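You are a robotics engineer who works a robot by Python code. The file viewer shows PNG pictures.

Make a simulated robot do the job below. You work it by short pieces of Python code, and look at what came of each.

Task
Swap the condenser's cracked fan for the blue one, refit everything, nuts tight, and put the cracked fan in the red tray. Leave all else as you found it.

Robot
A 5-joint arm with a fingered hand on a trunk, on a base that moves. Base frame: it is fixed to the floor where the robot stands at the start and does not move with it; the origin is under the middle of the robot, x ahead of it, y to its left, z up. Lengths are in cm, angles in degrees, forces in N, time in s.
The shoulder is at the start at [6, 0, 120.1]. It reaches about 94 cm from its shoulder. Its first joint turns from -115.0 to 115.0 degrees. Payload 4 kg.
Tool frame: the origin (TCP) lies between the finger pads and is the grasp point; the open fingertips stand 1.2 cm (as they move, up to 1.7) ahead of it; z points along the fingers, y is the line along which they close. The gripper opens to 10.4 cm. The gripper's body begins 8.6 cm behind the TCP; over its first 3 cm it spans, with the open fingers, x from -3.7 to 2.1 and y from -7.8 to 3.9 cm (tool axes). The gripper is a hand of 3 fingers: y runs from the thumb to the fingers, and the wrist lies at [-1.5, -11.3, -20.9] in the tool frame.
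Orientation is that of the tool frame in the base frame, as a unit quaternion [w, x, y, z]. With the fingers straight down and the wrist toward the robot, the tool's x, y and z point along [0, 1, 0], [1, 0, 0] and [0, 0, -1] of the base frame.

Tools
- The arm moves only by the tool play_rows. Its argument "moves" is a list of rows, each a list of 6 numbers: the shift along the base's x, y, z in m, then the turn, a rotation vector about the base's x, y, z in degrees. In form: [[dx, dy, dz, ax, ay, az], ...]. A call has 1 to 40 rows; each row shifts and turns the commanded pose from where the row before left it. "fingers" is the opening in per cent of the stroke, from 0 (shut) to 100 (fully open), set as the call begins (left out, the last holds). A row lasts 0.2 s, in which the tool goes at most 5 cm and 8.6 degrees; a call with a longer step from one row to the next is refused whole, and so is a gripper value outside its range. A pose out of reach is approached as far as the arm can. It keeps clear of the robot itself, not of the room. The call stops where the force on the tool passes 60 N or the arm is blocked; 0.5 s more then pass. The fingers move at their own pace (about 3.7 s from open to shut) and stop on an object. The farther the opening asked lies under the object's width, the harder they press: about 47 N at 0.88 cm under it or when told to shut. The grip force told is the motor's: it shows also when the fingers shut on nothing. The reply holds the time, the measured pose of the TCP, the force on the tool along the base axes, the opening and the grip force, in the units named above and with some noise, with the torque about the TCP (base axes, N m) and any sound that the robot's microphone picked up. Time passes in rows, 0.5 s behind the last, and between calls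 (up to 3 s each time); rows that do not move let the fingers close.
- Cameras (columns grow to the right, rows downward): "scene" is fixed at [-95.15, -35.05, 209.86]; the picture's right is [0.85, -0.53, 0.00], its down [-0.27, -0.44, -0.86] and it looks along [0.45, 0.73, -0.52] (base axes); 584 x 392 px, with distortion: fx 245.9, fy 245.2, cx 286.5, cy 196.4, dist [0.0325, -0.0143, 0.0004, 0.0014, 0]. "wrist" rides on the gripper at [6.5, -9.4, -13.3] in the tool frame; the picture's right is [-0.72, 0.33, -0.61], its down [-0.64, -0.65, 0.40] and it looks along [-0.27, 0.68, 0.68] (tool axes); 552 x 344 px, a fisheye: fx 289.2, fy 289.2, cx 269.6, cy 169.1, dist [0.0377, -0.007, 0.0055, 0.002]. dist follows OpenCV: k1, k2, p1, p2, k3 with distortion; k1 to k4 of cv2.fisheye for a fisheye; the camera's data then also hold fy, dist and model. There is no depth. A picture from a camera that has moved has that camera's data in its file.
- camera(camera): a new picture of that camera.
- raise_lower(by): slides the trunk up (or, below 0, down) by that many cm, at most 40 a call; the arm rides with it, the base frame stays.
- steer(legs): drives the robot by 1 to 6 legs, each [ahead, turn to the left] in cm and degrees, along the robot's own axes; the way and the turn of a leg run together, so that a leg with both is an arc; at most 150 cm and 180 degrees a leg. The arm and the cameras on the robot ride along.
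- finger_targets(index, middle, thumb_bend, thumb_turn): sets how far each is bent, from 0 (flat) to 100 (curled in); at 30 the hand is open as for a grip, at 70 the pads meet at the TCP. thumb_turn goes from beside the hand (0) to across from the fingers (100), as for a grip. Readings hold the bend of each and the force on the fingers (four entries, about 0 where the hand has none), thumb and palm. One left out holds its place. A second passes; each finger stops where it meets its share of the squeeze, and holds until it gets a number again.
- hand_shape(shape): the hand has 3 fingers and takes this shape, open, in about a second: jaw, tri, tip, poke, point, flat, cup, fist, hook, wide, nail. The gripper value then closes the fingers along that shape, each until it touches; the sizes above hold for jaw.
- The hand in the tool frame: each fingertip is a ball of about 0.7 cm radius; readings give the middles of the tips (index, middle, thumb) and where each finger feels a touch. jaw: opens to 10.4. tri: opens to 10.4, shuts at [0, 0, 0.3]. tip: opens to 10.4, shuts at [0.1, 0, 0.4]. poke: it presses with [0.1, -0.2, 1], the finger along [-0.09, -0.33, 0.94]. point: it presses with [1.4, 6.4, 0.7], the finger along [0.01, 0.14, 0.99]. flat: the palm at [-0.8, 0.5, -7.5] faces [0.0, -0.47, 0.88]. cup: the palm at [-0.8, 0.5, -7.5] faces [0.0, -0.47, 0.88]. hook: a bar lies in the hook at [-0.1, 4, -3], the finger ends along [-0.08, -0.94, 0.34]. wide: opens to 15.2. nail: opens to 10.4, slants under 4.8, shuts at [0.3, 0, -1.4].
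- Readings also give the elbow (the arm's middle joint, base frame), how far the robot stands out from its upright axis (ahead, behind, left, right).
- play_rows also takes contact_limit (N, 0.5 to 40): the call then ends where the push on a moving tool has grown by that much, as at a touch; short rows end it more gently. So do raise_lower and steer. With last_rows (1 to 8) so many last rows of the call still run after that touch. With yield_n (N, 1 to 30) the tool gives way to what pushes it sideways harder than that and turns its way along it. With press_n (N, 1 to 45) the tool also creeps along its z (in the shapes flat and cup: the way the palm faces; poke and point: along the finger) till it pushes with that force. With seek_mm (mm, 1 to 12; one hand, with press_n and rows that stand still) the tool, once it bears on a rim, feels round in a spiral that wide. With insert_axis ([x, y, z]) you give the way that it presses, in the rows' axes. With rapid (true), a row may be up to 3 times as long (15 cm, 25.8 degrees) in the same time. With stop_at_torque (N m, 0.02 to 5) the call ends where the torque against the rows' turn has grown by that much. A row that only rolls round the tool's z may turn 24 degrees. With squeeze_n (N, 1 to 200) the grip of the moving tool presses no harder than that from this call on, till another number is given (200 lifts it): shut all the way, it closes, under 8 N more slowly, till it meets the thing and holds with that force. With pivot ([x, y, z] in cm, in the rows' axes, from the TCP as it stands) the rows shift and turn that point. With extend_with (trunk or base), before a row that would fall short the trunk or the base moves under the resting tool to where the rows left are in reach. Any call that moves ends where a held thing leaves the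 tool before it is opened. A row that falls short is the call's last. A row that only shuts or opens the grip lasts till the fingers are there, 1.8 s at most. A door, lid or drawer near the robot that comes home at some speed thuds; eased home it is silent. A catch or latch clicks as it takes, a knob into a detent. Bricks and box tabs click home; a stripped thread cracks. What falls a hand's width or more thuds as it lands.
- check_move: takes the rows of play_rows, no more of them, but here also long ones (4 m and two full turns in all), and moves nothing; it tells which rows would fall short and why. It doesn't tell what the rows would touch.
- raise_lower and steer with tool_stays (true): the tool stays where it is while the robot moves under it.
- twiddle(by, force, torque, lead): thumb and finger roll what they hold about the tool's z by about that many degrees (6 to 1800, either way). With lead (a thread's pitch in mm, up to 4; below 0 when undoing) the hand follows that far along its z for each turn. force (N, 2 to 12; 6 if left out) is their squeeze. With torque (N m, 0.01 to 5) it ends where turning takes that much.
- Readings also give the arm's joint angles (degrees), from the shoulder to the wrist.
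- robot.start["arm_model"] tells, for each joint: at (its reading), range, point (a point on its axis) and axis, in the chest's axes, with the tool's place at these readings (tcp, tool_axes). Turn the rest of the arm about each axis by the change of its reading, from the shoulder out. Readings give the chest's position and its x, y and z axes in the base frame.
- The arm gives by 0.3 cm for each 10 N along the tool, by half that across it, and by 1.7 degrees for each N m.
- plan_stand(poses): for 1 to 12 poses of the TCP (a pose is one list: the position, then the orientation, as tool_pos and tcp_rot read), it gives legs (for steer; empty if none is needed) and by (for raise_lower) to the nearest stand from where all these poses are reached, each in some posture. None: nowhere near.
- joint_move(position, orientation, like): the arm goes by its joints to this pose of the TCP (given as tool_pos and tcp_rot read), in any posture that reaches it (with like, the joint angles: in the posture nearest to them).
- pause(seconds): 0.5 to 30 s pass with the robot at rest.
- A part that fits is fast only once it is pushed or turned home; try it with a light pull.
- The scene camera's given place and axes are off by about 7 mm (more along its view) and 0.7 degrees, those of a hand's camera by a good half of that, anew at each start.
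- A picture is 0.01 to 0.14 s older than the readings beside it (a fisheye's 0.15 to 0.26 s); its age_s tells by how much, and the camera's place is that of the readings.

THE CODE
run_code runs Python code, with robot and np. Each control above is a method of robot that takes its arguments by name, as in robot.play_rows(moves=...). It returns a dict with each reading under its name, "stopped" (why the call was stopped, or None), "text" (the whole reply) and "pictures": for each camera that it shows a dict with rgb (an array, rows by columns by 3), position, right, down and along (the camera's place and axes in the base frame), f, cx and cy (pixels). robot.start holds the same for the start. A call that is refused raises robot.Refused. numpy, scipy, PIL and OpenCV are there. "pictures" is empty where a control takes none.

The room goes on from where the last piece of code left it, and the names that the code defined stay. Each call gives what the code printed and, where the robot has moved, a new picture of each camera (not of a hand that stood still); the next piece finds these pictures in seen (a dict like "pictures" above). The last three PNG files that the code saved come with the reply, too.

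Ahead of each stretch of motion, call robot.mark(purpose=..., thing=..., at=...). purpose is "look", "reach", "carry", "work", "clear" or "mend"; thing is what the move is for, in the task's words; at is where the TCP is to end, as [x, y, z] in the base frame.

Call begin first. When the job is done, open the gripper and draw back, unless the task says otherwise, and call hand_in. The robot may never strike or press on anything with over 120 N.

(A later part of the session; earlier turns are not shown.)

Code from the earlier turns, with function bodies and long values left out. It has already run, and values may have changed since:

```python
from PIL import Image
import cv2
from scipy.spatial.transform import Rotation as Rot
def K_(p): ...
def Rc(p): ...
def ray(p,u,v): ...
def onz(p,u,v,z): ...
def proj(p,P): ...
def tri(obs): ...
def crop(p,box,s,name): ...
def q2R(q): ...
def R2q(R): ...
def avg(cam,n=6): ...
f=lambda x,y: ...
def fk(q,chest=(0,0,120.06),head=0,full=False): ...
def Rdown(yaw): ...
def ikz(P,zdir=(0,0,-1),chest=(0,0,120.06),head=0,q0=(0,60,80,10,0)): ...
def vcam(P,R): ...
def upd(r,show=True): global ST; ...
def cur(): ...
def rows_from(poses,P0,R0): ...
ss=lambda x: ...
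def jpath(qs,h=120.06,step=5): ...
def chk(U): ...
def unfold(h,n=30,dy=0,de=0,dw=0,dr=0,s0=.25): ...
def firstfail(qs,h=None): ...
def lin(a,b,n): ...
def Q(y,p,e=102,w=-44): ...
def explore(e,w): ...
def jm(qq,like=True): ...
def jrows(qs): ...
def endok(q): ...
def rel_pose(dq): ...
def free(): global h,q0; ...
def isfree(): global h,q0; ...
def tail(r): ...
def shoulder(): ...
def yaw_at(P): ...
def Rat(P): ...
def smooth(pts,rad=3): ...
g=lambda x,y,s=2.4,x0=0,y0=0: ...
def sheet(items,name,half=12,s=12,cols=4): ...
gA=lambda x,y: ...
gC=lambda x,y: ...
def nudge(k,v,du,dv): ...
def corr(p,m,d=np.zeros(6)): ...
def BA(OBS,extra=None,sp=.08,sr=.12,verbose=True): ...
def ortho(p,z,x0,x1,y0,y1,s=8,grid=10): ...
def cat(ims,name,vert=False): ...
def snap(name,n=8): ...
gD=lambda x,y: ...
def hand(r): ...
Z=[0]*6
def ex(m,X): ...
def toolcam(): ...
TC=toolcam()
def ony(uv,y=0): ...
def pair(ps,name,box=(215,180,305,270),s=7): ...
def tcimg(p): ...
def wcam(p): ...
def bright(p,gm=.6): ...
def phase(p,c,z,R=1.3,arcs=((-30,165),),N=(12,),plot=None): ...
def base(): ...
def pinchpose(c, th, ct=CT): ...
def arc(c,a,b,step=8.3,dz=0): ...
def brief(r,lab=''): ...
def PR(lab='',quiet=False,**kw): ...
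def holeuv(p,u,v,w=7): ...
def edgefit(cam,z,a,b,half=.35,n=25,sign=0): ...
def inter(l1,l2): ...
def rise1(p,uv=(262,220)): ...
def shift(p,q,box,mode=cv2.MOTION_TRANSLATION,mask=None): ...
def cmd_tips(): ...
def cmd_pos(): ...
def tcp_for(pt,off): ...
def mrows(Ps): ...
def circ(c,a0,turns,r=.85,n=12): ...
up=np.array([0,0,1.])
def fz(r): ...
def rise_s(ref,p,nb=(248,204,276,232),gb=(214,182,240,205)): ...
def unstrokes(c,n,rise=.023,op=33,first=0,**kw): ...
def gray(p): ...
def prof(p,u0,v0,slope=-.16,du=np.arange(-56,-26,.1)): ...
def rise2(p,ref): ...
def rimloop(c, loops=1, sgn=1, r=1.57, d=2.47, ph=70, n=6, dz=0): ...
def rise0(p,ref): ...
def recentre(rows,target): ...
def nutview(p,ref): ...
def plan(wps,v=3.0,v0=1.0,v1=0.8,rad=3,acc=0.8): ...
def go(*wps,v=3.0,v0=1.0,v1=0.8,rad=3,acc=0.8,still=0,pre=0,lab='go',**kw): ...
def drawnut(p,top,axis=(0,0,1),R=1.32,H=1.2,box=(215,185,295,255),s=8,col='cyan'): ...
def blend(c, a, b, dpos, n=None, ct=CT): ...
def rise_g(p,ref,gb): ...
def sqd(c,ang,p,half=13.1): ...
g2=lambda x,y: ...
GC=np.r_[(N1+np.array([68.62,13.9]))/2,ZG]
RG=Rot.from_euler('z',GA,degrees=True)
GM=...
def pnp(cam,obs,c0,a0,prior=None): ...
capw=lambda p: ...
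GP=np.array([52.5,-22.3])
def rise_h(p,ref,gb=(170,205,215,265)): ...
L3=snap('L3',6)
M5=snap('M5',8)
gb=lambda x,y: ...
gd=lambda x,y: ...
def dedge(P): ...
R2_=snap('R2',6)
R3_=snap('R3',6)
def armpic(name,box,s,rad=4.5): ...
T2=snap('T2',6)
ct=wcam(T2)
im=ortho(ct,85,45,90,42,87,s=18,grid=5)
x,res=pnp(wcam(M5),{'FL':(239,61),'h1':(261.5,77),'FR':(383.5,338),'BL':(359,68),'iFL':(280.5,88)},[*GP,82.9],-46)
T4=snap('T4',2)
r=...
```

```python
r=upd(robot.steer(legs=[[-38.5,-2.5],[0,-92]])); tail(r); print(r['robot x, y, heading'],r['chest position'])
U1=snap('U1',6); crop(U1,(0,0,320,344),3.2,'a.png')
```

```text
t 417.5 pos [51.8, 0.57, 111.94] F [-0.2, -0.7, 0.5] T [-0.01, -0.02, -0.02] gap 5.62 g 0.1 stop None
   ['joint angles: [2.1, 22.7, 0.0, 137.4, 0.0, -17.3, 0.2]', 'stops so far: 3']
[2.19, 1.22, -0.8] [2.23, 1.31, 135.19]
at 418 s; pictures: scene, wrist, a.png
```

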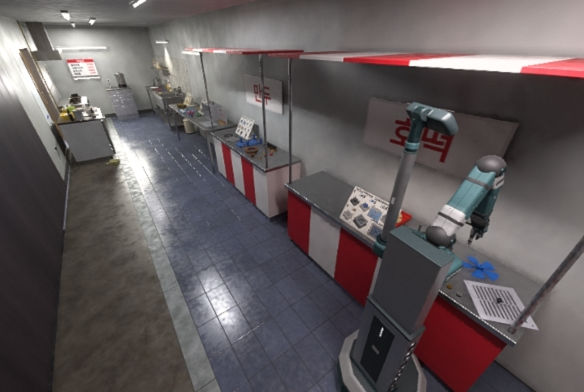

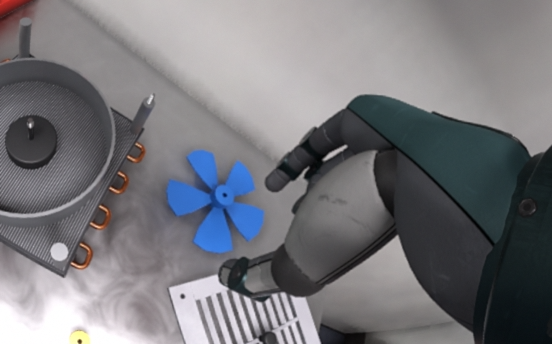

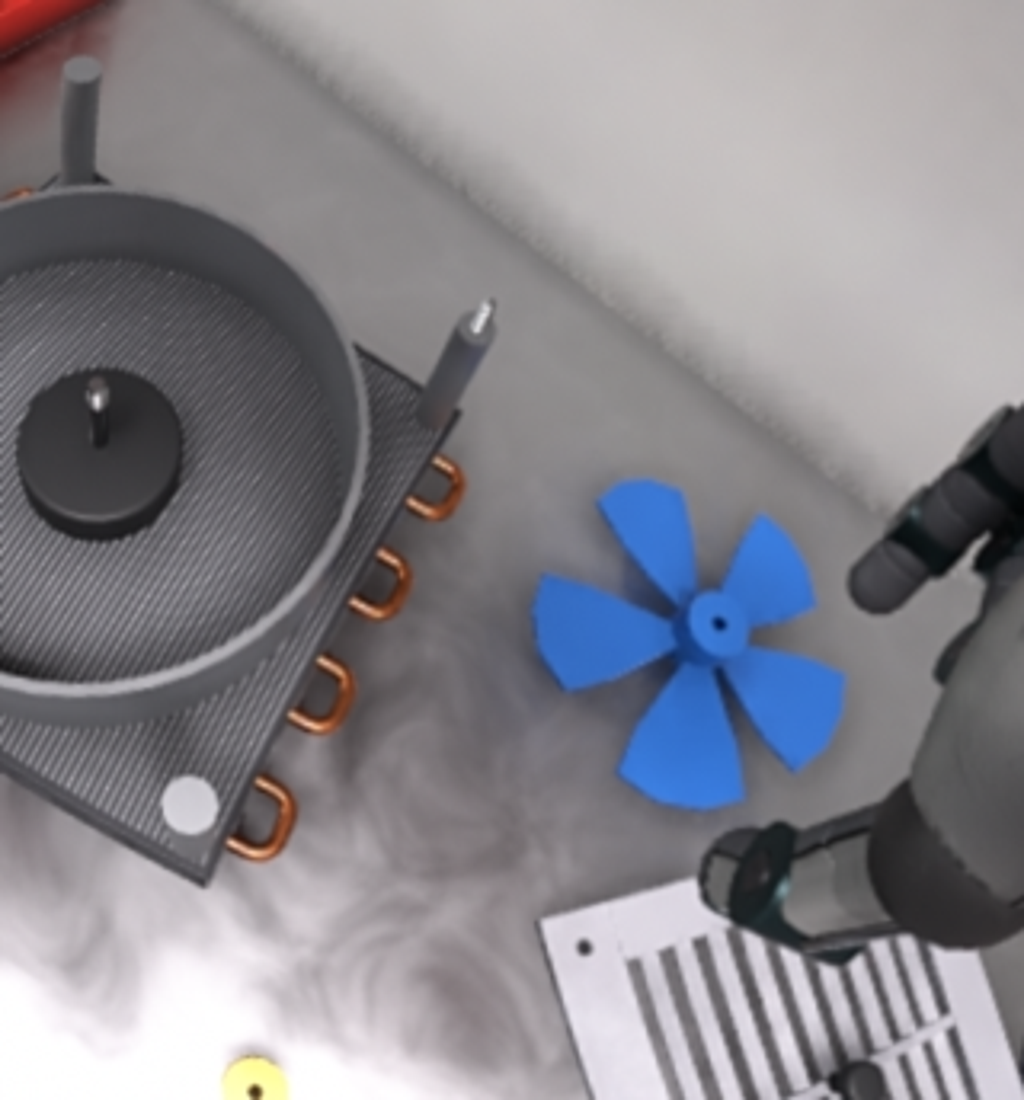

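```python
cu=wcam(U1); g3=lambda x,y:g(x,y,3.2)
for nm,uv,z,ref in [('postBL',(82,68),93.9,GC+RG.apply([11.2,11.2,0])),('postFR',(190,805),93.9,GC+RG.apply([-11.2,-11.2,0])),('stud2',(490,303),95.7,(68.63,13.88)),('shaft',(96,384),92.5,(55.87,23.2)),('nut1',(255,1091),83.5,(39.53,3.27)),('fan',(719,623),85.15,(70.5,-4.5)),('h1',(585,947),82.8,np.array([52.31,-22.38,0])+Rot.from_euler('z',-45.5,degrees=True).apply(GM['h1']))]:
    P=onz(cu,*g3(*uv),z); print(nm,P,P[:2]-np.array(ref)[:2])
bf=onz(cu,*g3(719,623),85.15)
r=go((bf[0]-1,bf[1],96),(bf[0],bf[1],88.2),v=3.5,v1=.5,rad=5,fingers=47,still=2)
U2=snap('U2',6); u=holeuv(U2,236,232,8); bf=onz(wcam(U2),*u,85.15); print(u,bf,tri([(cu,*g3(719,623)),(wcam(U2),*u)]))
drawnut(U2,bf,R=1.85,H=1.5,box=(185,190,275,280),s=8).save('a.png')
```

```text
postBL [65.22 35.16 93.9 ] [ 0.03 -0.89]
postFR [46.65 10.18 93.9 ] [ 0.19 -0.31]
stud2 [68.46 13.44 95.7 ] [-0.17 -0.44]
shaft [56.04 22.81 92.5 ] [ 0.17 -0.39]
nut1 [39.66  3.05 83.5 ] [ 0.13 -0.22]
fan [70.5  -4.92 85.15] [ 0.   -0.42]
h1 [52.53 -6.94 82.8 ] [ 0.08 -0.4 ]
go t 420.4 mid [70.28 -4.97 87.94] F [-0.05, -0.09, -0.13] T [0.01, -0.01, -0.01] gap 4.87 tips [0.01 3.09 0.35] [ 0.   -3.17  0.31]  
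   ['mean force: [-0.05, -0.09, -0.13]', 'joint angles: [6.3, 75.0, 0.0, 81.9, 0.0, -14.0, 0.4]', 'stops so far: 3']
(np.float64(228.96781522150695), np.float64(227.8887867149889)) [70.5  -4.6  85.15] (array([71.19, -5.18, 84.03]), [array([-0.6,  0.1]), array([ 1.4, -0.4])])
at 420 s; pictures: scene, wrist, a.png
```

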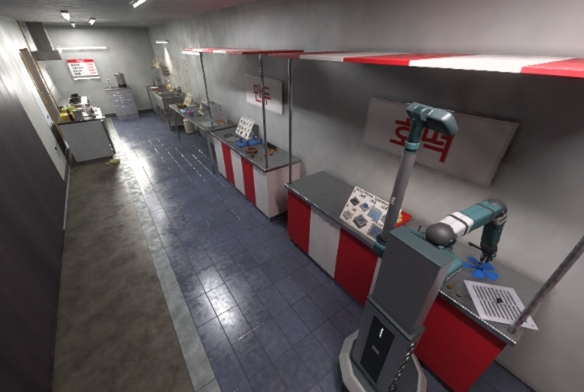

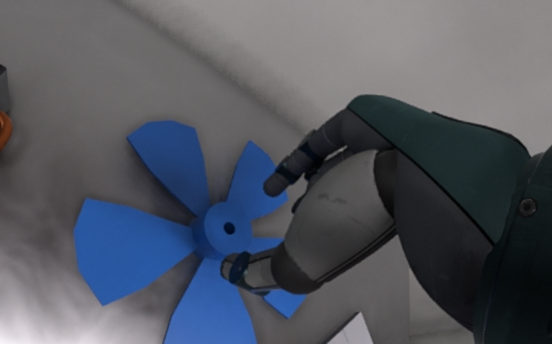

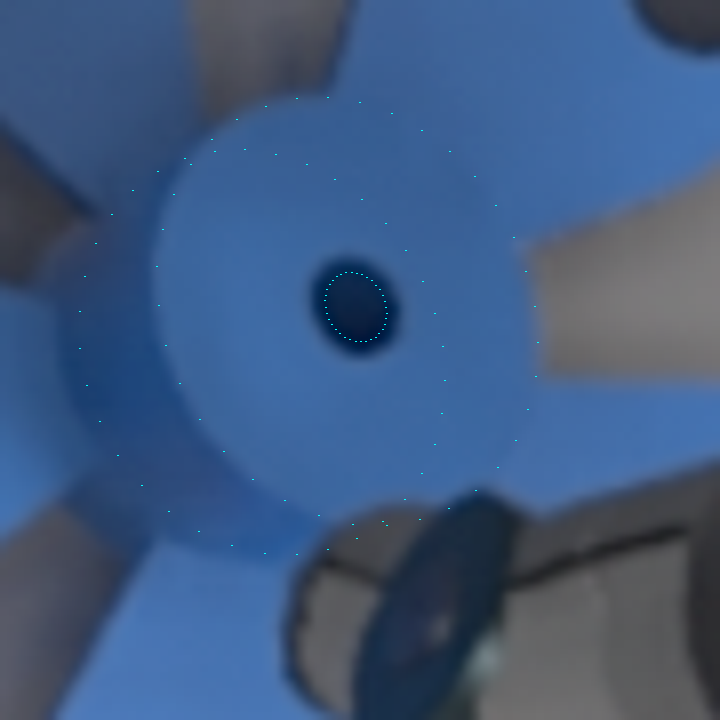

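```python
go((70.52,-4.63,86.5),(70.52,-4.63,84.88),v=1,v1=.4,rad=1,still=2)
U3=snap('U3',3); u=holeuv(U3,263,221,9); uR=holeuv(R3_,264,220.5,9); print(u,uR,onz(TC,*u,-.3))
r=PR('pinch',moves=[Z]*3,fingers=0,squeeze_n=16); hand(r)
U4=snap('U4',3); print(holeuv(U4,263,221,9))
robot.mark(purpose='carry',thing='blue fan',at=[55.9,23.1,91.1])
r=go((70.52,-4.63,100.5),(55.95,23.0,100.5),(55.95,23.0,98.6),v=3.2,v0=.5,acc=.5,v1=.4,rad=4,still=3); hand(r)
U5=snap('U5',8); print(holeuv(U5,263,221,9))
cat([Image.fromarray(bright(p,.8)['rgb']).crop((60,60,360,344)).resize((690,653),Image.BICUBIC) for p in (U4,U5)],'a.png')
```

```text
go t 421.7 mid [70.53 -4.47 84.69] F [0.06, 0.34, 0.0] T [0.0, -0.01, 0.01] gap 4.87 tips [0.01 3.09 0.35] [ 0.   -3.17  0.31]  
   ['mean force: [0.06, 0.34, 0.0]', 'joint angles: [6.0, 80.3, 0.0, 77.0, 0.0, -14.4, 0.3]', 'stops so far: 3']
(np.float64(259.9235964254042), np.float64(218.6427450712873)) (np.float64(264.07998153999074), np.float64(220.4275622137811)) [ 0.22 -0.14 -0.3 ]
pinch t 423.6 mid [70.47 -4.45 84.62] F [0.11, 0.18, -0.03] T [-0.01, 0.0, 0.01] gap 3.07 tips [0.03 2.17 0.45] [ 0.01 -2.37  0.33]  
   tips [0.03, 2.17, 0.45] [0.01, -2.37, 0.33] ff [14.9, 0.0, 0.0, 0.0, 15.1, 0.1] Ftool [0.19 0.09 0.03]
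(np.float64(259.0347467608952), np.float64(221.15164899882214))
go t 428.4 mid [55.8  23.11 98.38] F [0.07, -0.07, -0.41] T [-0.01, 0.01, -0.02] gap 3.06 tips [0.03 2.17 0.45] [ 0.08 -2.39  0.31]  
   ['mean force: [0.07, -0.07, -0.41]', 'touch: [[0.09, 1.7, 0.37], -, [-0.02, -1.93, 0.29]]', 'joint angles: [-23.6, 51.9, 0.0, 114.2, 0.0, -23.1, 0.1]', 'stops so far: 3']
   tips [0.03, 2.17, 0.45] [0.08, -2.39, 0.31] ff [15.3, 0.1, 0.0, 0.0, 15.2, 0.0] Ftool [-0.09  0.04  0.41]
(np.float64(258.9864176570459), np.float64(220.8434886499403))
at 428 s; pictures: scene, wrist, a.png
```

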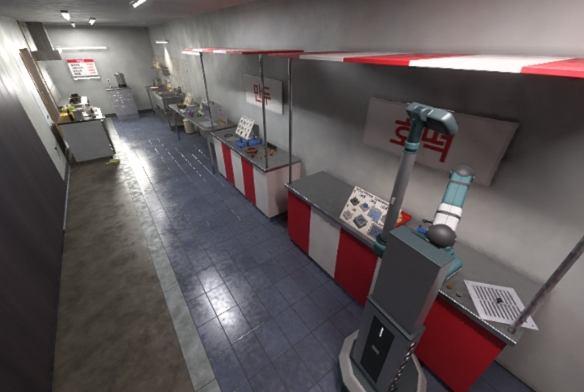

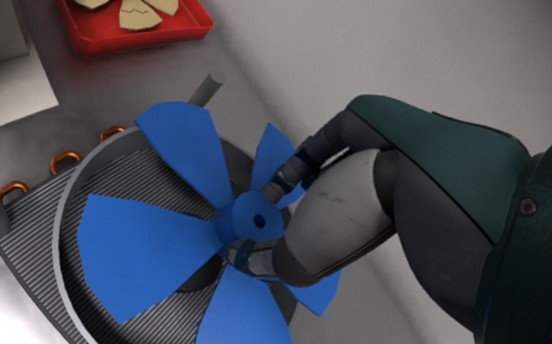

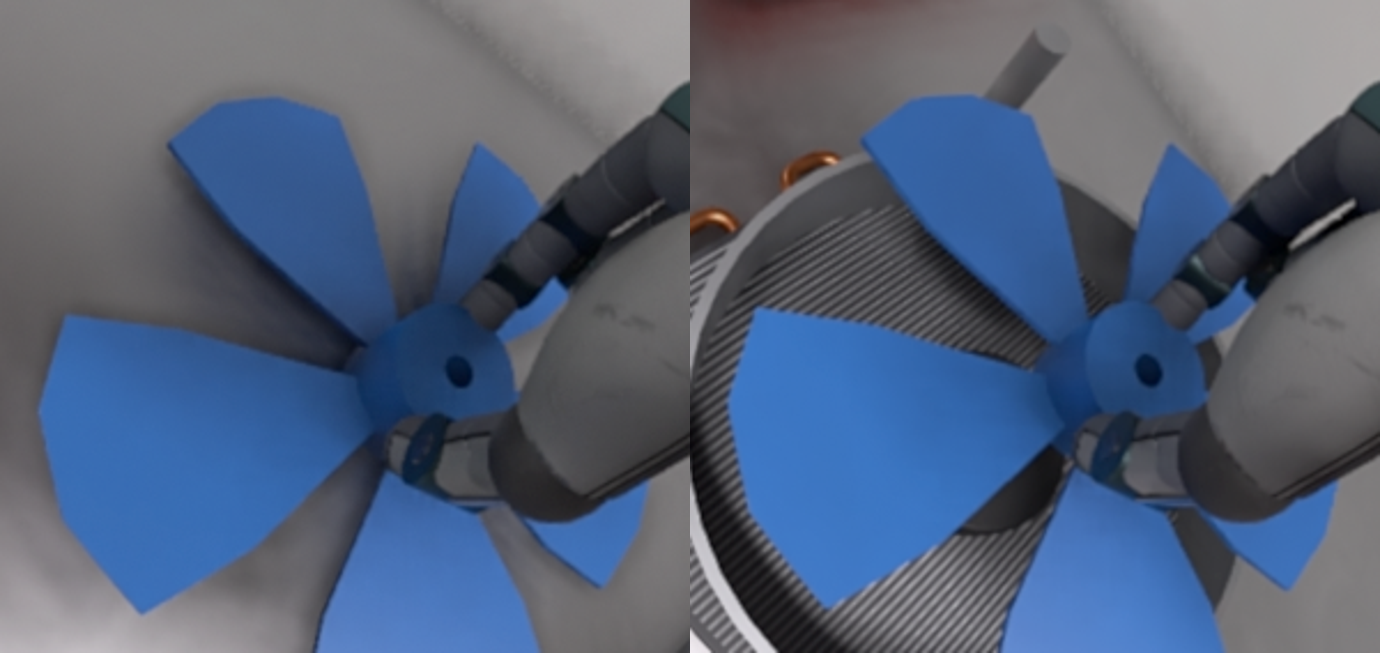

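```python
def match(ref,p,P,half=1.6,s=14,search=1.2):
    # world offset at which the patch round P (old frame, seen in ref) is found in p
    a=np.array(ortho(wcam(ref),P[2],P[0]-half,P[0]+half,P[1]-half,P[1]+half,s=s*2,grid=0)).astype(np.float32)
    H=half+search
    b=np.array(ortho(wcam(p),P[2],P[0]-H,P[0]+H,P[1]-H,P[1]+H,s=s*2,grid=0)).astype(np.float32)
    m=cv2.matchTemplate(b,a,cv2.TM_CCOEFF_NORMED); i,j=np.unravel_index(m.argmax(),m.shape)
    return np.array([search-i/(s*2),search-j/(s*2)]),round(float(m.max()),3)
c3r=wcam(R3_)
LM={'post':onz(c3r,219,80,93.9),'pipe1':onz(c3r,14,190,83.4),'pipe2':onz(c3r,66,160,83.4),'tray':onz(c3r,84,50,83),'foot':onz(c3r,60,110,82)}
for k,P in LM.items(): print(k,P,match(R3_,U5,P,half=2 if k!='post' else 1.2))
print('hub in hand: blue',ony(holeuv(U5,260,221,9),-.11),'old',ony(uR,-.13))
print('R2 tcp',R2_['tcp'],'R3 tcp',R3_['tcp'],'U5',U5['tcp'],cmd_pos())
for k,P in LM.items():
    if k in('post','pipe2'): print(k,'R2 vs R3',match(R3_,R2_,P,half=2 if k!='post' else 1.2))
crop(bright(R3_),(170,220,240,275),12,'a.png'); print(proj(c3r,[[55.8,23.25,z] for z in (88.2,91.4,92.5)]))
```

```text
post [64.73 35.66 93.9 ] (array([0.02, 0.02]), 0.994)
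pipe1 [45.43 36.09 83.4 ] (array([-0.01,  0.02]), 0.967)
pipe2 [51.32 36.96 83.4 ] (array([-0.09,  0.02]), 0.984)
tray [58.46 50.74 83.  ] (array([-0.01,  0.09]), 0.994)
foot [53.15 43.5  82.  ] (array([-0.09,  0.06]), 0.998)
hub in hand: blue [ 0.08 -0.11 -0.03] old [-0.02 -0.13 -0.41]
R2 tcp [55.87 23.36 91.23] R3 tcp [55.95 23.35 98.64] U5 [55.92 23.1  98.76] [55.98 22.97 98.63]
post R2 vs R3 (array([-0.23, -0.01]), 0.921)
pipe2 R2 vs R3 (array([-0.09,  0.49]), 0.676)
[[187.82 253.78]
 [204.12 247.  ]
 [210.66 244.25]]
at 428 s; pictures: scene, wrist, a.png
```

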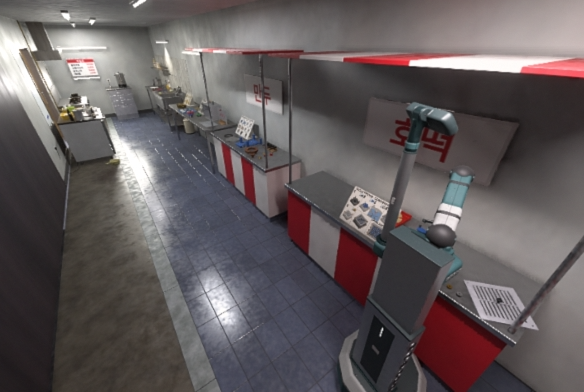

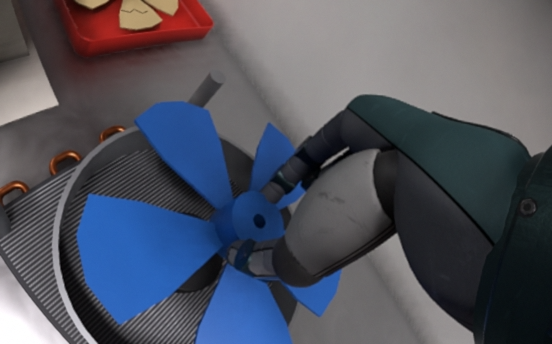

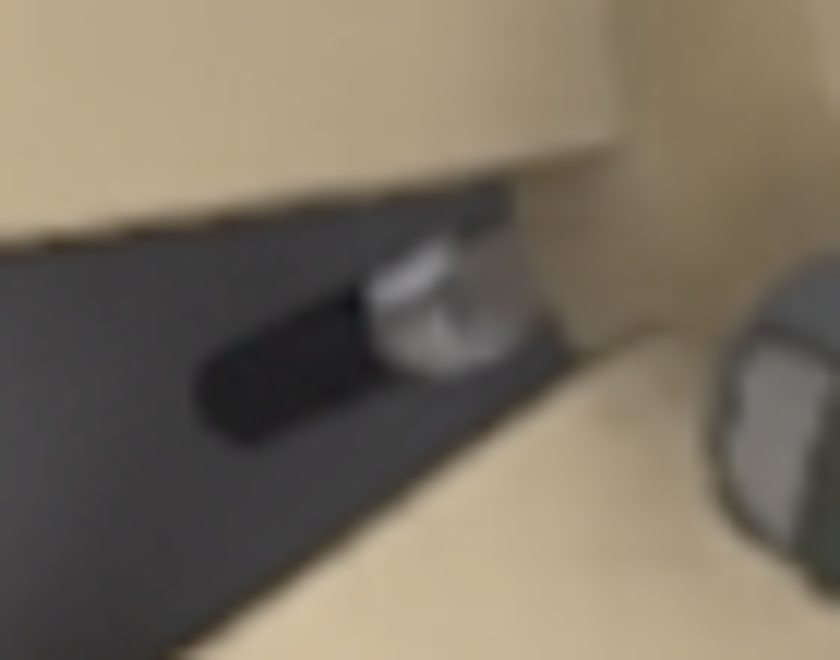

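```python
go((56.0,23.21,96.2),v=1,v0=.5,v1=.3,still=2)
U6=snap('U6',6)
offs=[match(R3_,U6,LM[k],half=2 if k!='post' else 1.2) for k in('post','pipe2','tray','foot')]; print(offs)
off=np.mean([o[0] for o in offs],0); hub=U6['tcp']+U6['R'].apply(ony(holeuv(U6,260,221,9),-.11)+[0,0,3])
err=np.array([55.83,23.34])+off-hub[:2]; print('err',err)
P0=cmd_pos()
if np.linalg.norm(err)<.35:
    robot.mark(purpose='work',thing='blue fan onto the shaft',at=[55.9,23.3,91.5])
    r=go(P0+[err[0]*.7,err[1]*.7,-.3],P0+[err[0]*.7,err[1]*.7,-5.1],v=.3,v0=.15,acc=.02,v1=.2,rad=.2,contact_limit=3); hand(r)
U7=snap('U7',6)
cat([Image.fromarray(bright(p,.8)['rgb']).crop((60,60,360,344)).resize((690,653),Image.BICUBIC) for p in (U6,U7)],'a.png')
```

```text
go t 429.6 mid [55.91 23.34 95.82] F [0.54, 0.32, -0.6] T [-0.03, 0.01, -0.01] gap 3.06 tips [0.03 2.17 0.45] [ 0.08 -2.39  0.31]  
   ['mean force: [0.54, 0.32, -0.6]', 'touch: [[0.12, 1.71, 0.4], -, [-0.01, -1.94, 0.31]]', 'joint angles: [-23.8, 56.0, 0.0, 111.9, 0.0, -25.0, 0.2]', 'stops so far: 3']
[(array([-0.01,  0.02]), 0.992), (array([-0.09,  0.16]), 0.955), (array([0.09, 0.27]), 0.984), (array([-0.05,  0.09]), 0.998)]
err [-0.08  0.1 ]
go t 432.1 mid [55.84 23.29 94.15] F [0.0, -0.4, -0.4] T [0.02, 0.04, -0.01] gap 3.06 tips [0.03 2.17 0.45] [ 0.08 -2.39  0.31] stopped in row 10: the force on the tool changed by as much as was asked; the commanded pose now lies on the row's line, as far along as the tool got 
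   ['touch: [[0.08, 1.66, 0.39], -, [-0.06, -1.95, 0.22]]', 'joint angles: [-23.9, 58.8, 0.0, 110.4, 0.0, -26.3, 0.2]', 'stops so far: 3', "stopped in row 10: the force on the tool changed by as much as was asked; the commanded pose now lies on the row's line, as far along as the tool got"]
   tips [0.03, 2.17, 0.45] [0.08, -2.39, 0.31] ff [15.2, 0.0, 0.0, 0.1, 15.3, 0.0] Ftool [-0.37 -0.16  0.4 ]
at 432 s; pictures: scene, wrist, a.png
```

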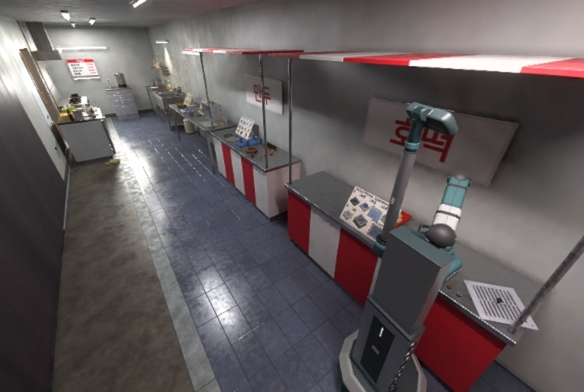

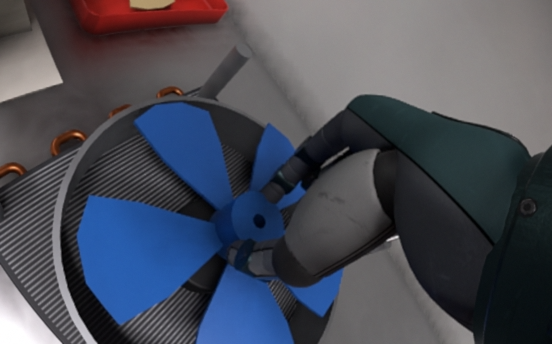

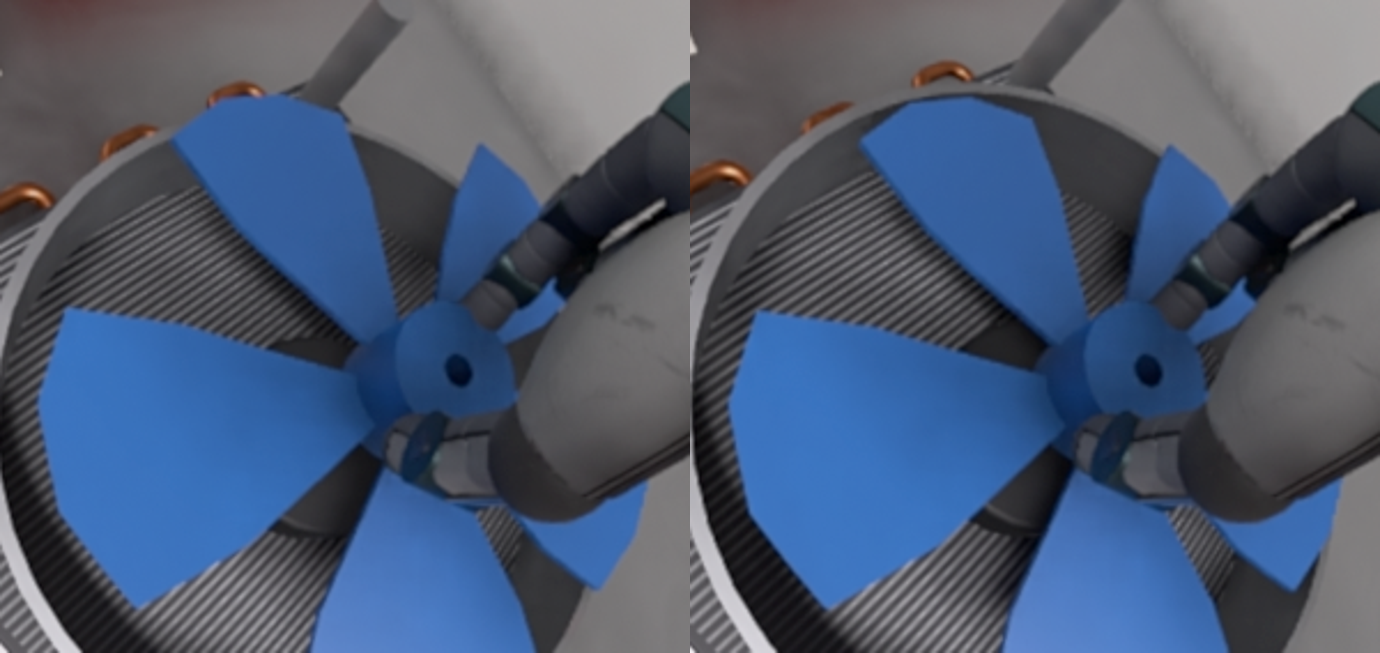

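```python
P0=cmd_pos(); print(P0)
r=go((P0[0],P0[1],91.1),v=.25,v0=.12,acc=.02,v1=.2,contact_limit=5); hand(r)
U8=snap('U8',6)
cat([Image.fromarray(bright(p,.8)['rgb']).crop((60,60,360,344)).resize((690,653),Image.BICUBIC) for p in (U7,U8)],'a.png')
```

```text
[55.95 23.3  94.48]
go t 436.0 mid [55.89 23.33 90.95] F [0.2, -0.4, 2.1] T [0.02, -0.05, 0.01] gap 3.06 tips [0.03 2.17 0.45] [ 0.05 -2.37  0.3 ] stopped in row 16: the force on the tool changed by as much as was asked; the commanded pose now lies on the row's line, as far along as the tool got 
   ['touch: [[0.07, 1.67, 0.4], -, [-0.01, -1.97, 0.3]]', 'joint angles: [-23.9, 63.6, 0.0, 107.5, 0.0, -28.2, 0.3]', 'stops so far: 3', "stopped in row 16: the force on the tool changed by as much as was asked; the commanded pose now lies on the row's line, as far along as the tool got"]
   tips [0.03, 2.17, 0.45] [0.05, -2.37, 0.3] ff [14.9, 0.0, 0.0, 0.0, 15.2, 0.1] Ftool [-0.44  0.04 -2.1 ]
at 436 s; pictures: scene, wrist, a.png
```

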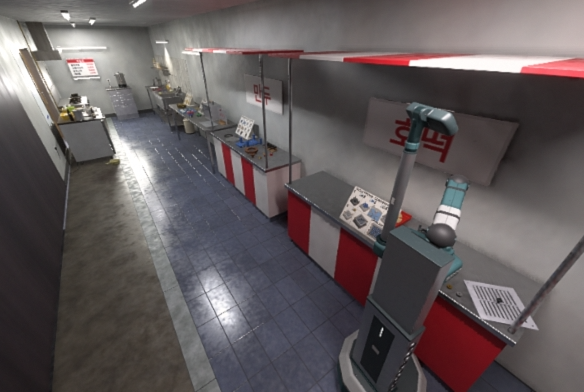

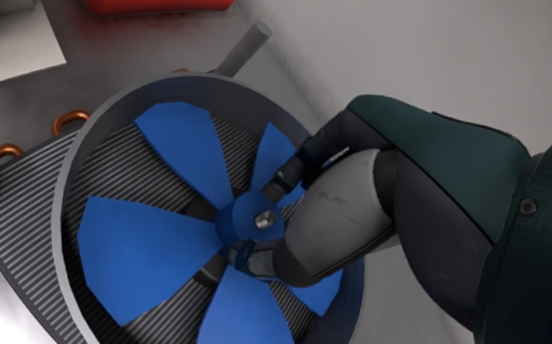

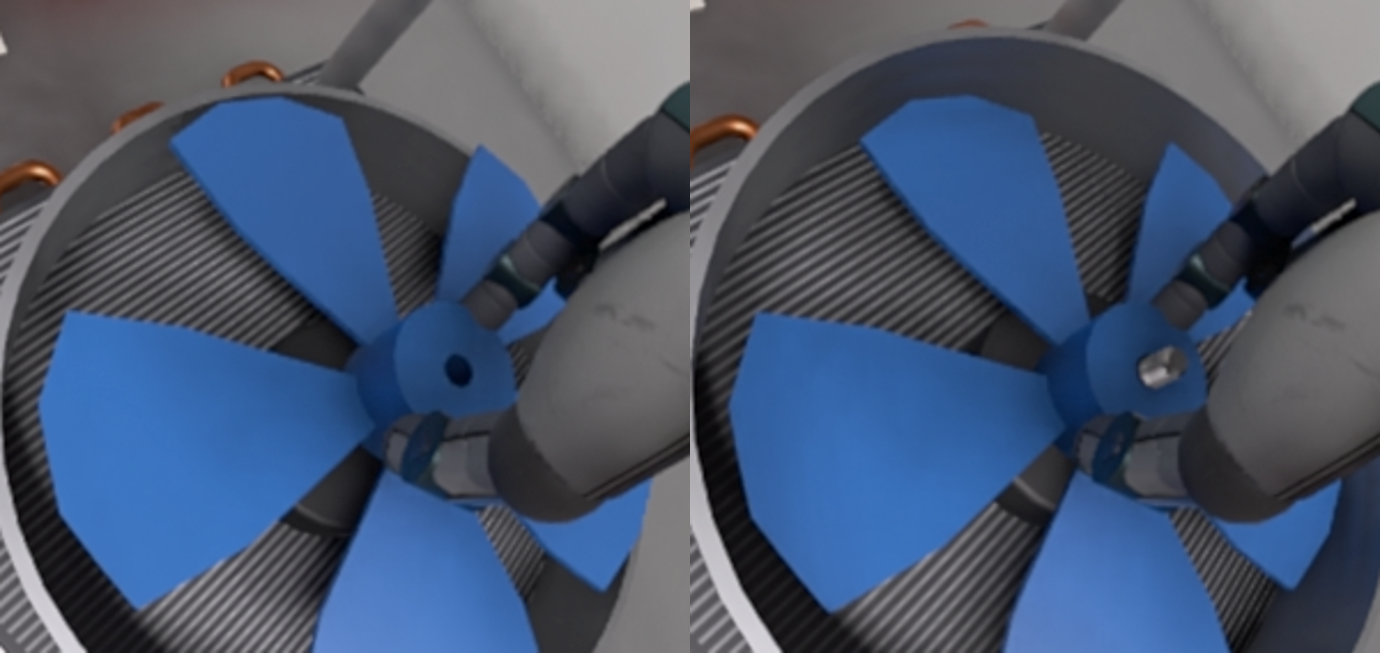

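```python
robot.mark(purpose='clear',thing='blue fan',at=[55.9,23.3,99])
PR('open',moves=[Z]*2,fingers=54); U9=snap('U9',4); SH_CMD=cmd_pos(); print(SH_CMD)
robot.mark(purpose='reach',thing='hub nut',at=[39.4,-8.1,83.3])
r=go((55.95,23.3,99.5),(44,4,98.5),(39.4,-8.1,92),(39.4,-8.1,85.6),v=4,v0=.6,rad=5,v1=.5,fingers=42,still=2)
W_=snap('s',4); u=holeuv(W_,240,230,8); n3=onz(wcam(W_),*u,83.55); print(u,n3)
cat([drawnut(W_,n3,R=1.45,H=1.3,box=(205,190,285,270)),Image.fromarray(bright(U9,.7)['rgb']).crop((220,180,300,260)).resize((640,640),Image.BICUBIC)],'a.png')
```

```text
open t 437.3 mid [55.9  23.28 90.95] F [0.03, -0.26, 0.64] T [0.0, 0.01, 0.0] gap 5.69 tips [-0.06  3.46  0.39] [ 0.   -3.71  0.29]  
[55.99 23.35 91.41]
go t 441.2 mid [39.24 -8.21 85.2 ] F [-0.18, -0.1, 0.3] T [0.0, 0.0, -0.01] gap 4.37 tips [-0.01  2.96  0.39] [-0.01 -3.01  0.28]  
   ['mean force: [-0.18, -0.1, 0.3]', 'joint angles: [18.6, 75.7, 0.0, 131.0, 0.0, -63.7, -0.1]', 'stops so far: 3']
(np.float64(241.95833623754098), np.float64(228.58514223979134)) [39.28 -8.22 83.55]
at 441 s; pictures: scene, wrist, a.png
```

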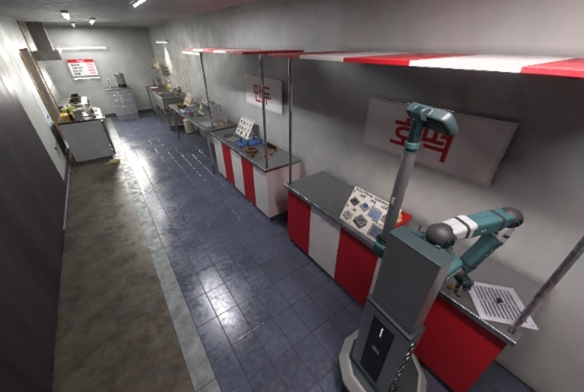

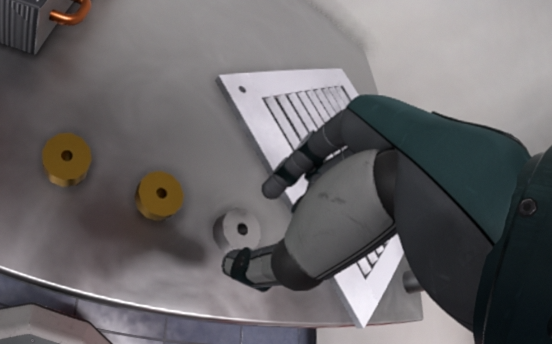

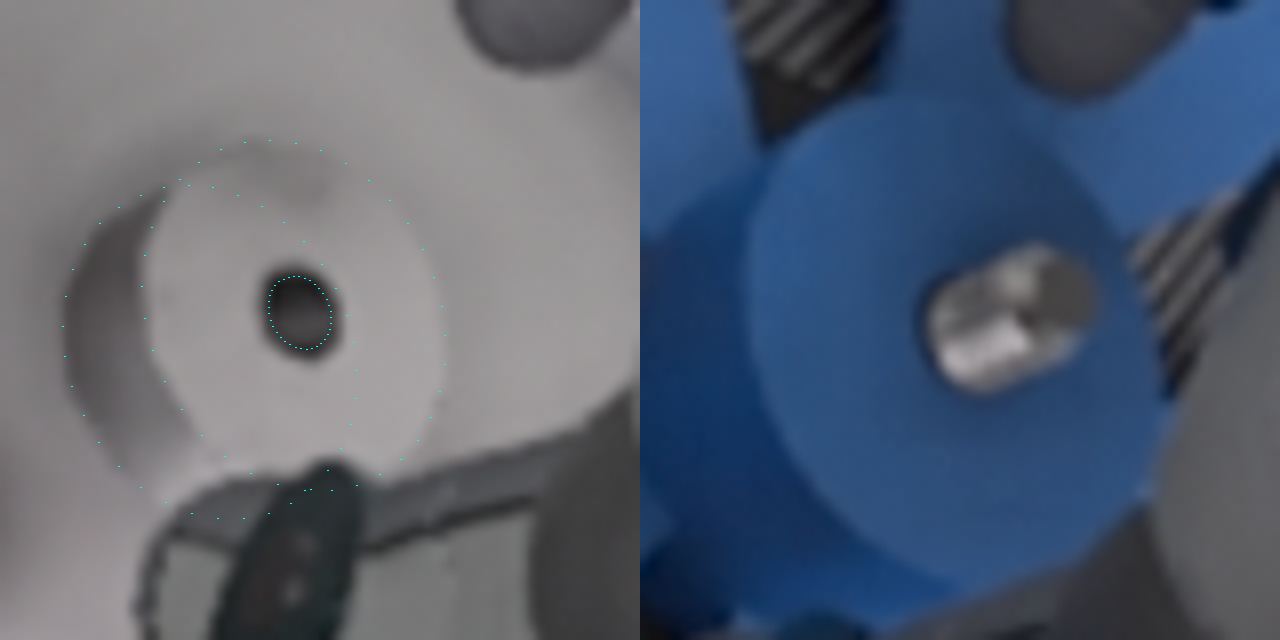

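```python
go((39.42,-8.12,83.27),v=.8,v1=.3)
r=PR('pinch',moves=[Z]*2,fingers=0,squeeze_n=12); hand(r)
Y0=snap('s',3)
robot.mark(purpose='carry',thing='hub nut',at=[55.9,23.3,93.1])
r=go((39.42,-8.12,97),(45,6,99),(55.95,23.35,99),(55.95,23.35,96.4),v=4,v0=.6,rad=5,v1=.4,still=3); hand(r)
Y1=snap('Y1',6); pair([bright(Y0,.8),bright(Y1,.8)],'a.png',(200,185,290,265),7)
```

```text
go t 442.5 mid [39.56 -8.16 82.98] F [-0.6, -0.1, 0.2] T [0.0, 0.02, 0.0] gap 4.37 tips [-0.01  2.96  0.39] [-0.01 -3.01  0.28]  
   ['joint angles: [18.6, 79.6, 0.0, 127.3, 0.0, -63.9, -0.1]', 'stops so far: 3']
pinch t 444.4 mid [39.67 -8.19 82.98] F [0.12, 0.01, 0.05] T [-0.01, 0.04, 0.01] gap 2.41 tips [-0.11  1.98  0.32] [ 0.13 -1.82  0.33]  
   tips [-0.11, 1.98, 0.32] [0.13, -1.82, 0.33] ff [10.4, 0.0, 0.0, 0.1, 10.6, 0.1] Ftool [ 0.05  0.11 -0.05]
go t 448.5 mid [55.86 23.35 95.96] F [0.1, 0.11, -0.51] T [0.05, 0.02, -0.02] gap 2.34 tips [0.08 1.86 0.38] [ 0.13 -1.82  0.33]  
   ['mean force: [0.1, 0.11, -0.51]', 'touch: [[0.0, 1.48, 0.42], -, [0.24, -1.23, 0.37]]', 'joint angles: [-23.9, 55.6, 0.0, 112.6, 0.0, -25.5, 0.2]', 'stops so far: 3']
   tips [0.08, 1.86, 0.38] [0.13, -1.82, 0.33] ff [11.3, 0.1, 0.1, 0.0, 11.3, 0.0] Ftool [0.06 0.13 0.51]
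at 449 s; pictures: scene, wrist, a.png
```

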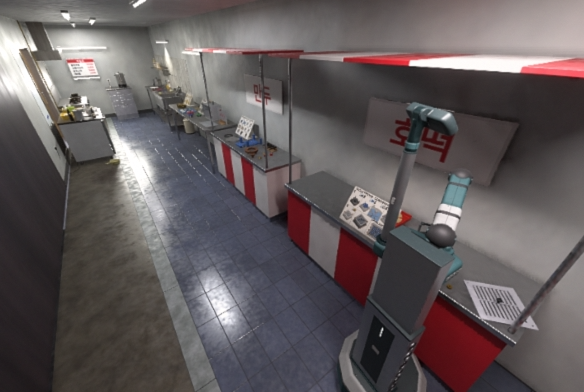

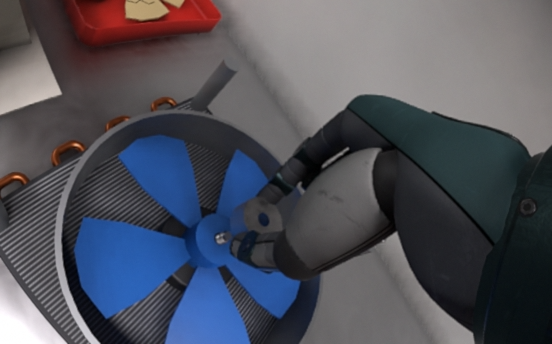

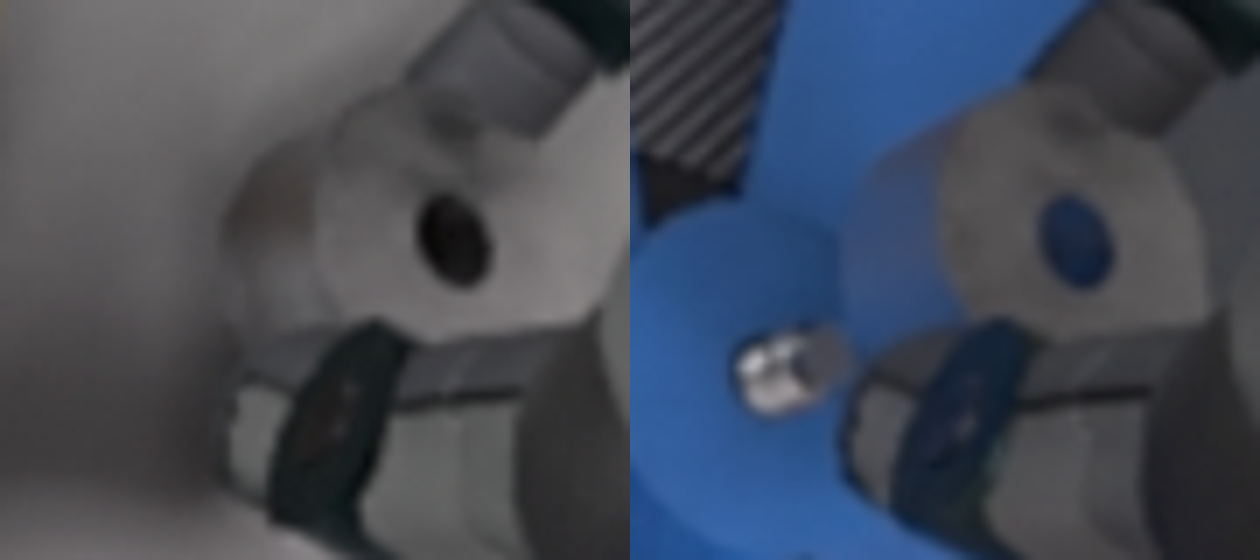

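```python
nt=ony((263.4,219.2),0.0); nw=Y1['tcp']+Y1['R'].apply(nt); cy=wcam(Y1)
sb=onz(cy,219.9,238.5,91.35); st=onz(cy,226.6,235.6,92.3); print(nt,nw,sb,st)
# the same reading in the picture taken when this nut came off
l3=wcam(L3); print('L3',L3['tcp']+L3['R'].apply(ony(g(471,266,6,185,175),-.1)),onz(l3,*g(205,383,6,185,175),91.35),onz(l3,*g(243,366,6,185,175),92.3))
err=(sb+st)[:2]/2-nw[:2]; print(err)
P0=cmd_pos()
if np.linalg.norm(err)<.35:
    robot.mark(purpose='work',thing='hub nut',at=[55.9,23.3,92.8])
    r=go(P0+[err[0]*.6,err[1]*.6,-1],P0+[err[0]*.6,err[1]*.6,-3.8],v=.5,v0=.5,acc=.04,v1=.12,rad=.2,contact_limit=3); hand(r)
    Y2=snap('Y2',4); pair([bright(Y1,.8),bright(Y2,.8)],'a.png',(200,185,290,265),7)
```

```text
[-0.01  0.   -0.28] [55.88 23.23 96.59] [55.96 23.23 91.35] [55.96 23.22 92.3 ]
L3 [55.86 23.29 96.92] [56.12 23.25 91.35] [56.09 23.26 92.3 ]
[ 0.08 -0.  ]
go t 450.8 mid [56.05 23.55 93.48] F [0.4, 1.0, 1.2] T [0.04, 0.04, -0.04] gap 2.38 tips [0.08 1.86 0.38] [ 0.13 -1.82  0.33] stopped in row 9: the force on the tool changed by as much as was asked; the commanded pose now lies on the row's line, as far along as the tool got 
   ['touch: [[0.04, 1.46, 0.41], -, [0.22, -1.3, 0.26]]', 'joint angles: [-24.0, 59.8, 0.0, 109.8, 0.0, -27.0, 0.3]', 'stops so far: 3', "stopped in row 9: the force on the tool changed by as much as was asked; the commanded pose now lies on the row's line, as far along as the tool got"]
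   tips [0.08, 1.86, 0.38] [0.13, -1.82, 0.33] ff [11.6, 0.1, 0.0, 0.1, 11.3, 0.0] Ftool [ 0.77  0.76 -1.19]
at 451 s; pictures: scene, wrist, a.png
```

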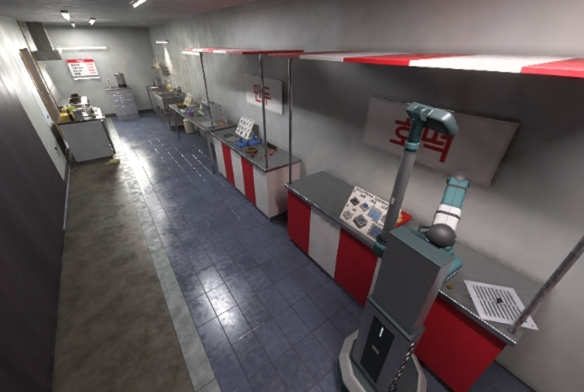

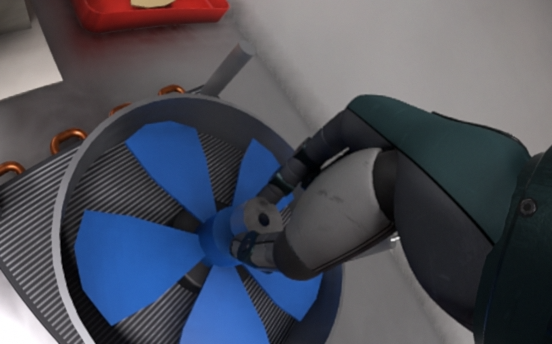

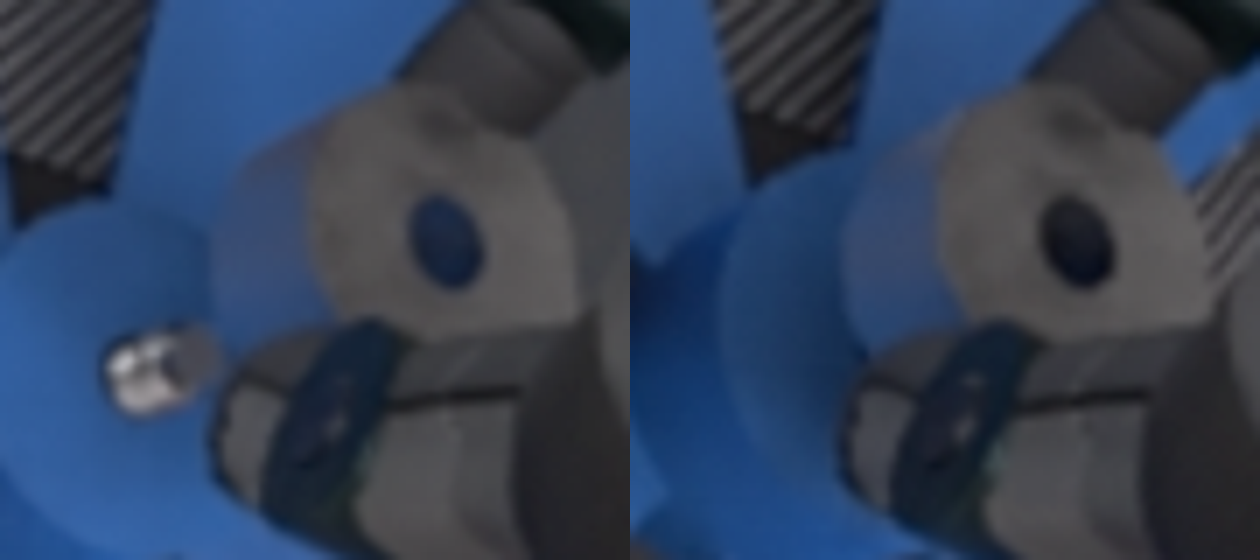

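```python
def offs_to(ref,p,pts,half=1.2):
    o=[match(ref,p,P,half=half,search=.8) for P in pts]; print('   ',[(a.tolist(),b) for a,b in [(np.round(x,2),y) for x,y in o]]); return np.median([a for a,b in o],0)
HP=[onz(cy,203,215,89.3),onz(cy,186,240,89.3),onz(cy,195,268,88.8),onz(cy,229,66,93.9)]
off=offs_to(Y1,Y2,HP)
nw=Y2['tcp']+Y2['R'].apply(nt); print(Y2['tcp'],nw,'shaft',sb[:2]+off,'err',sb[:2]+off-nw[:2],cmd_pos())
cat([drawnut(Y2,[*(sb[:2]+off),91.35],R=1.87,H=.001,box=(200,185,290,265),s=7),drawnut(Y2,nw,R=1.45,H=1.3,box=(200,185,290,265),s=7)],'a.png')
```

```text
[([0.05, 0.05], 0.883), ([0.09, -0.06], 0.911), ([0.01, -0.02], 0.989), ([-0.06, 0.01], 0.97)]
[56.07 23.44 93.83] [56.07 23.43 94.11] shaft [56.   23.22] err [-0.08 -0.21] [56.   23.34 93.79]
at 451 s; pictures: scene, wrist, a.png
```

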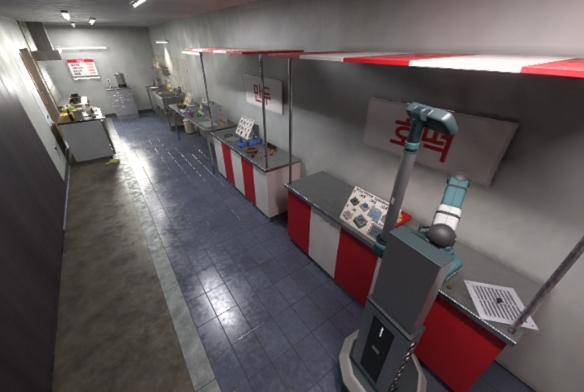

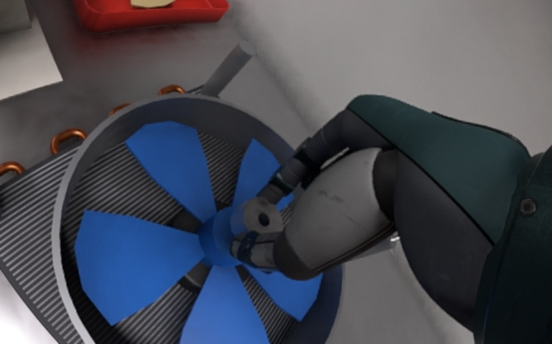

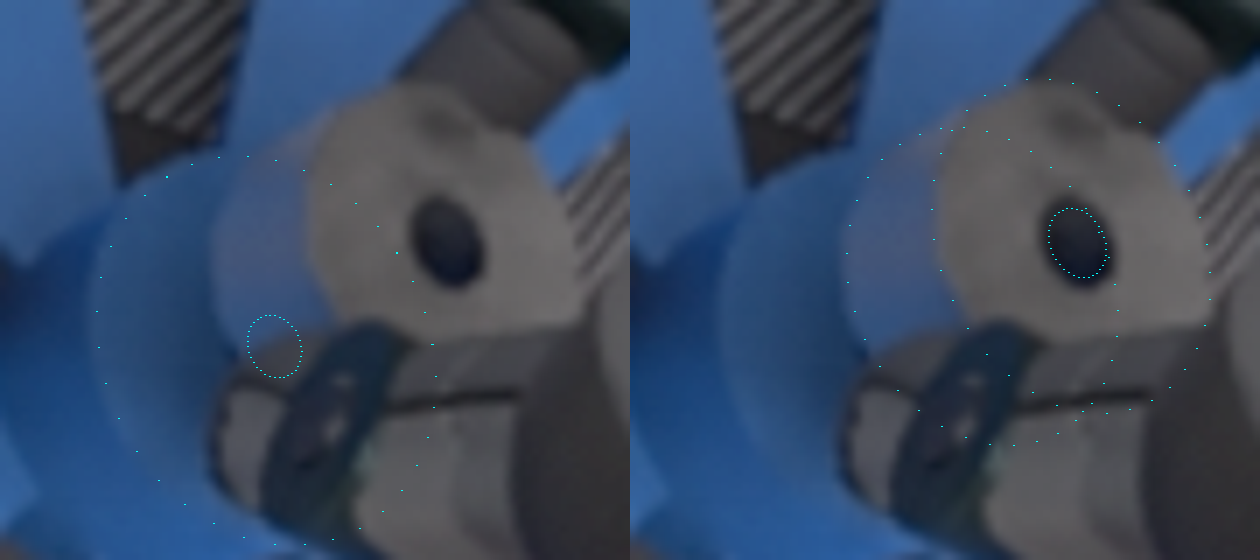

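```python
P0=cmd_pos(); P1=P0+[-.08,-.17,.1]
r=PR('seat',moves=mrows([P0,P0+[-.02,-.05,.1],P1]+[P1-up*.12*k for k in range(1,12)]),contact_limit=3.5); hand(r)
Y3=snap('Y3',4); off=offs_to(Y1,Y3,HP); nw=Y3['tcp']+Y3['R'].apply(nt); print(nw,'err',sb[:2]+off-nw[:2]); pair([bright(Y2,.8),bright(Y3,.8)],'a.png',(200,185,290,265),7)
```

```text
seat t 453.1 mid [55.81 23.38 92.83] F [-0.1, 2.5, -1.8] T [-0.01, -0.04, 0.02] gap 2.36 tips [0.08 1.86 0.38] [ 0.08 -1.91  0.29] stopped in row 9: the force on the tool changed by as much as was asked; the commanded pose now lies on the row's line, as far along as the tool got 
   tips [0.08, 1.86, 0.38] [0.08, -1.91, 0.29] ff [12.2, 0.1, 0.0, 0.0, 10.3, 0.0] Ftool [2.34 0.87 1.81]
    [([0.09, 0.09], 0.859), ([-0.02, 0.09], 0.849), ([0.01, 0.05], 0.983), ([-0.13, -0.02], 0.967)]
[55.86 23.3  93.45] err [ 0.1 -0. ]
at 453 s; pictures: scene, wrist, a.png
```

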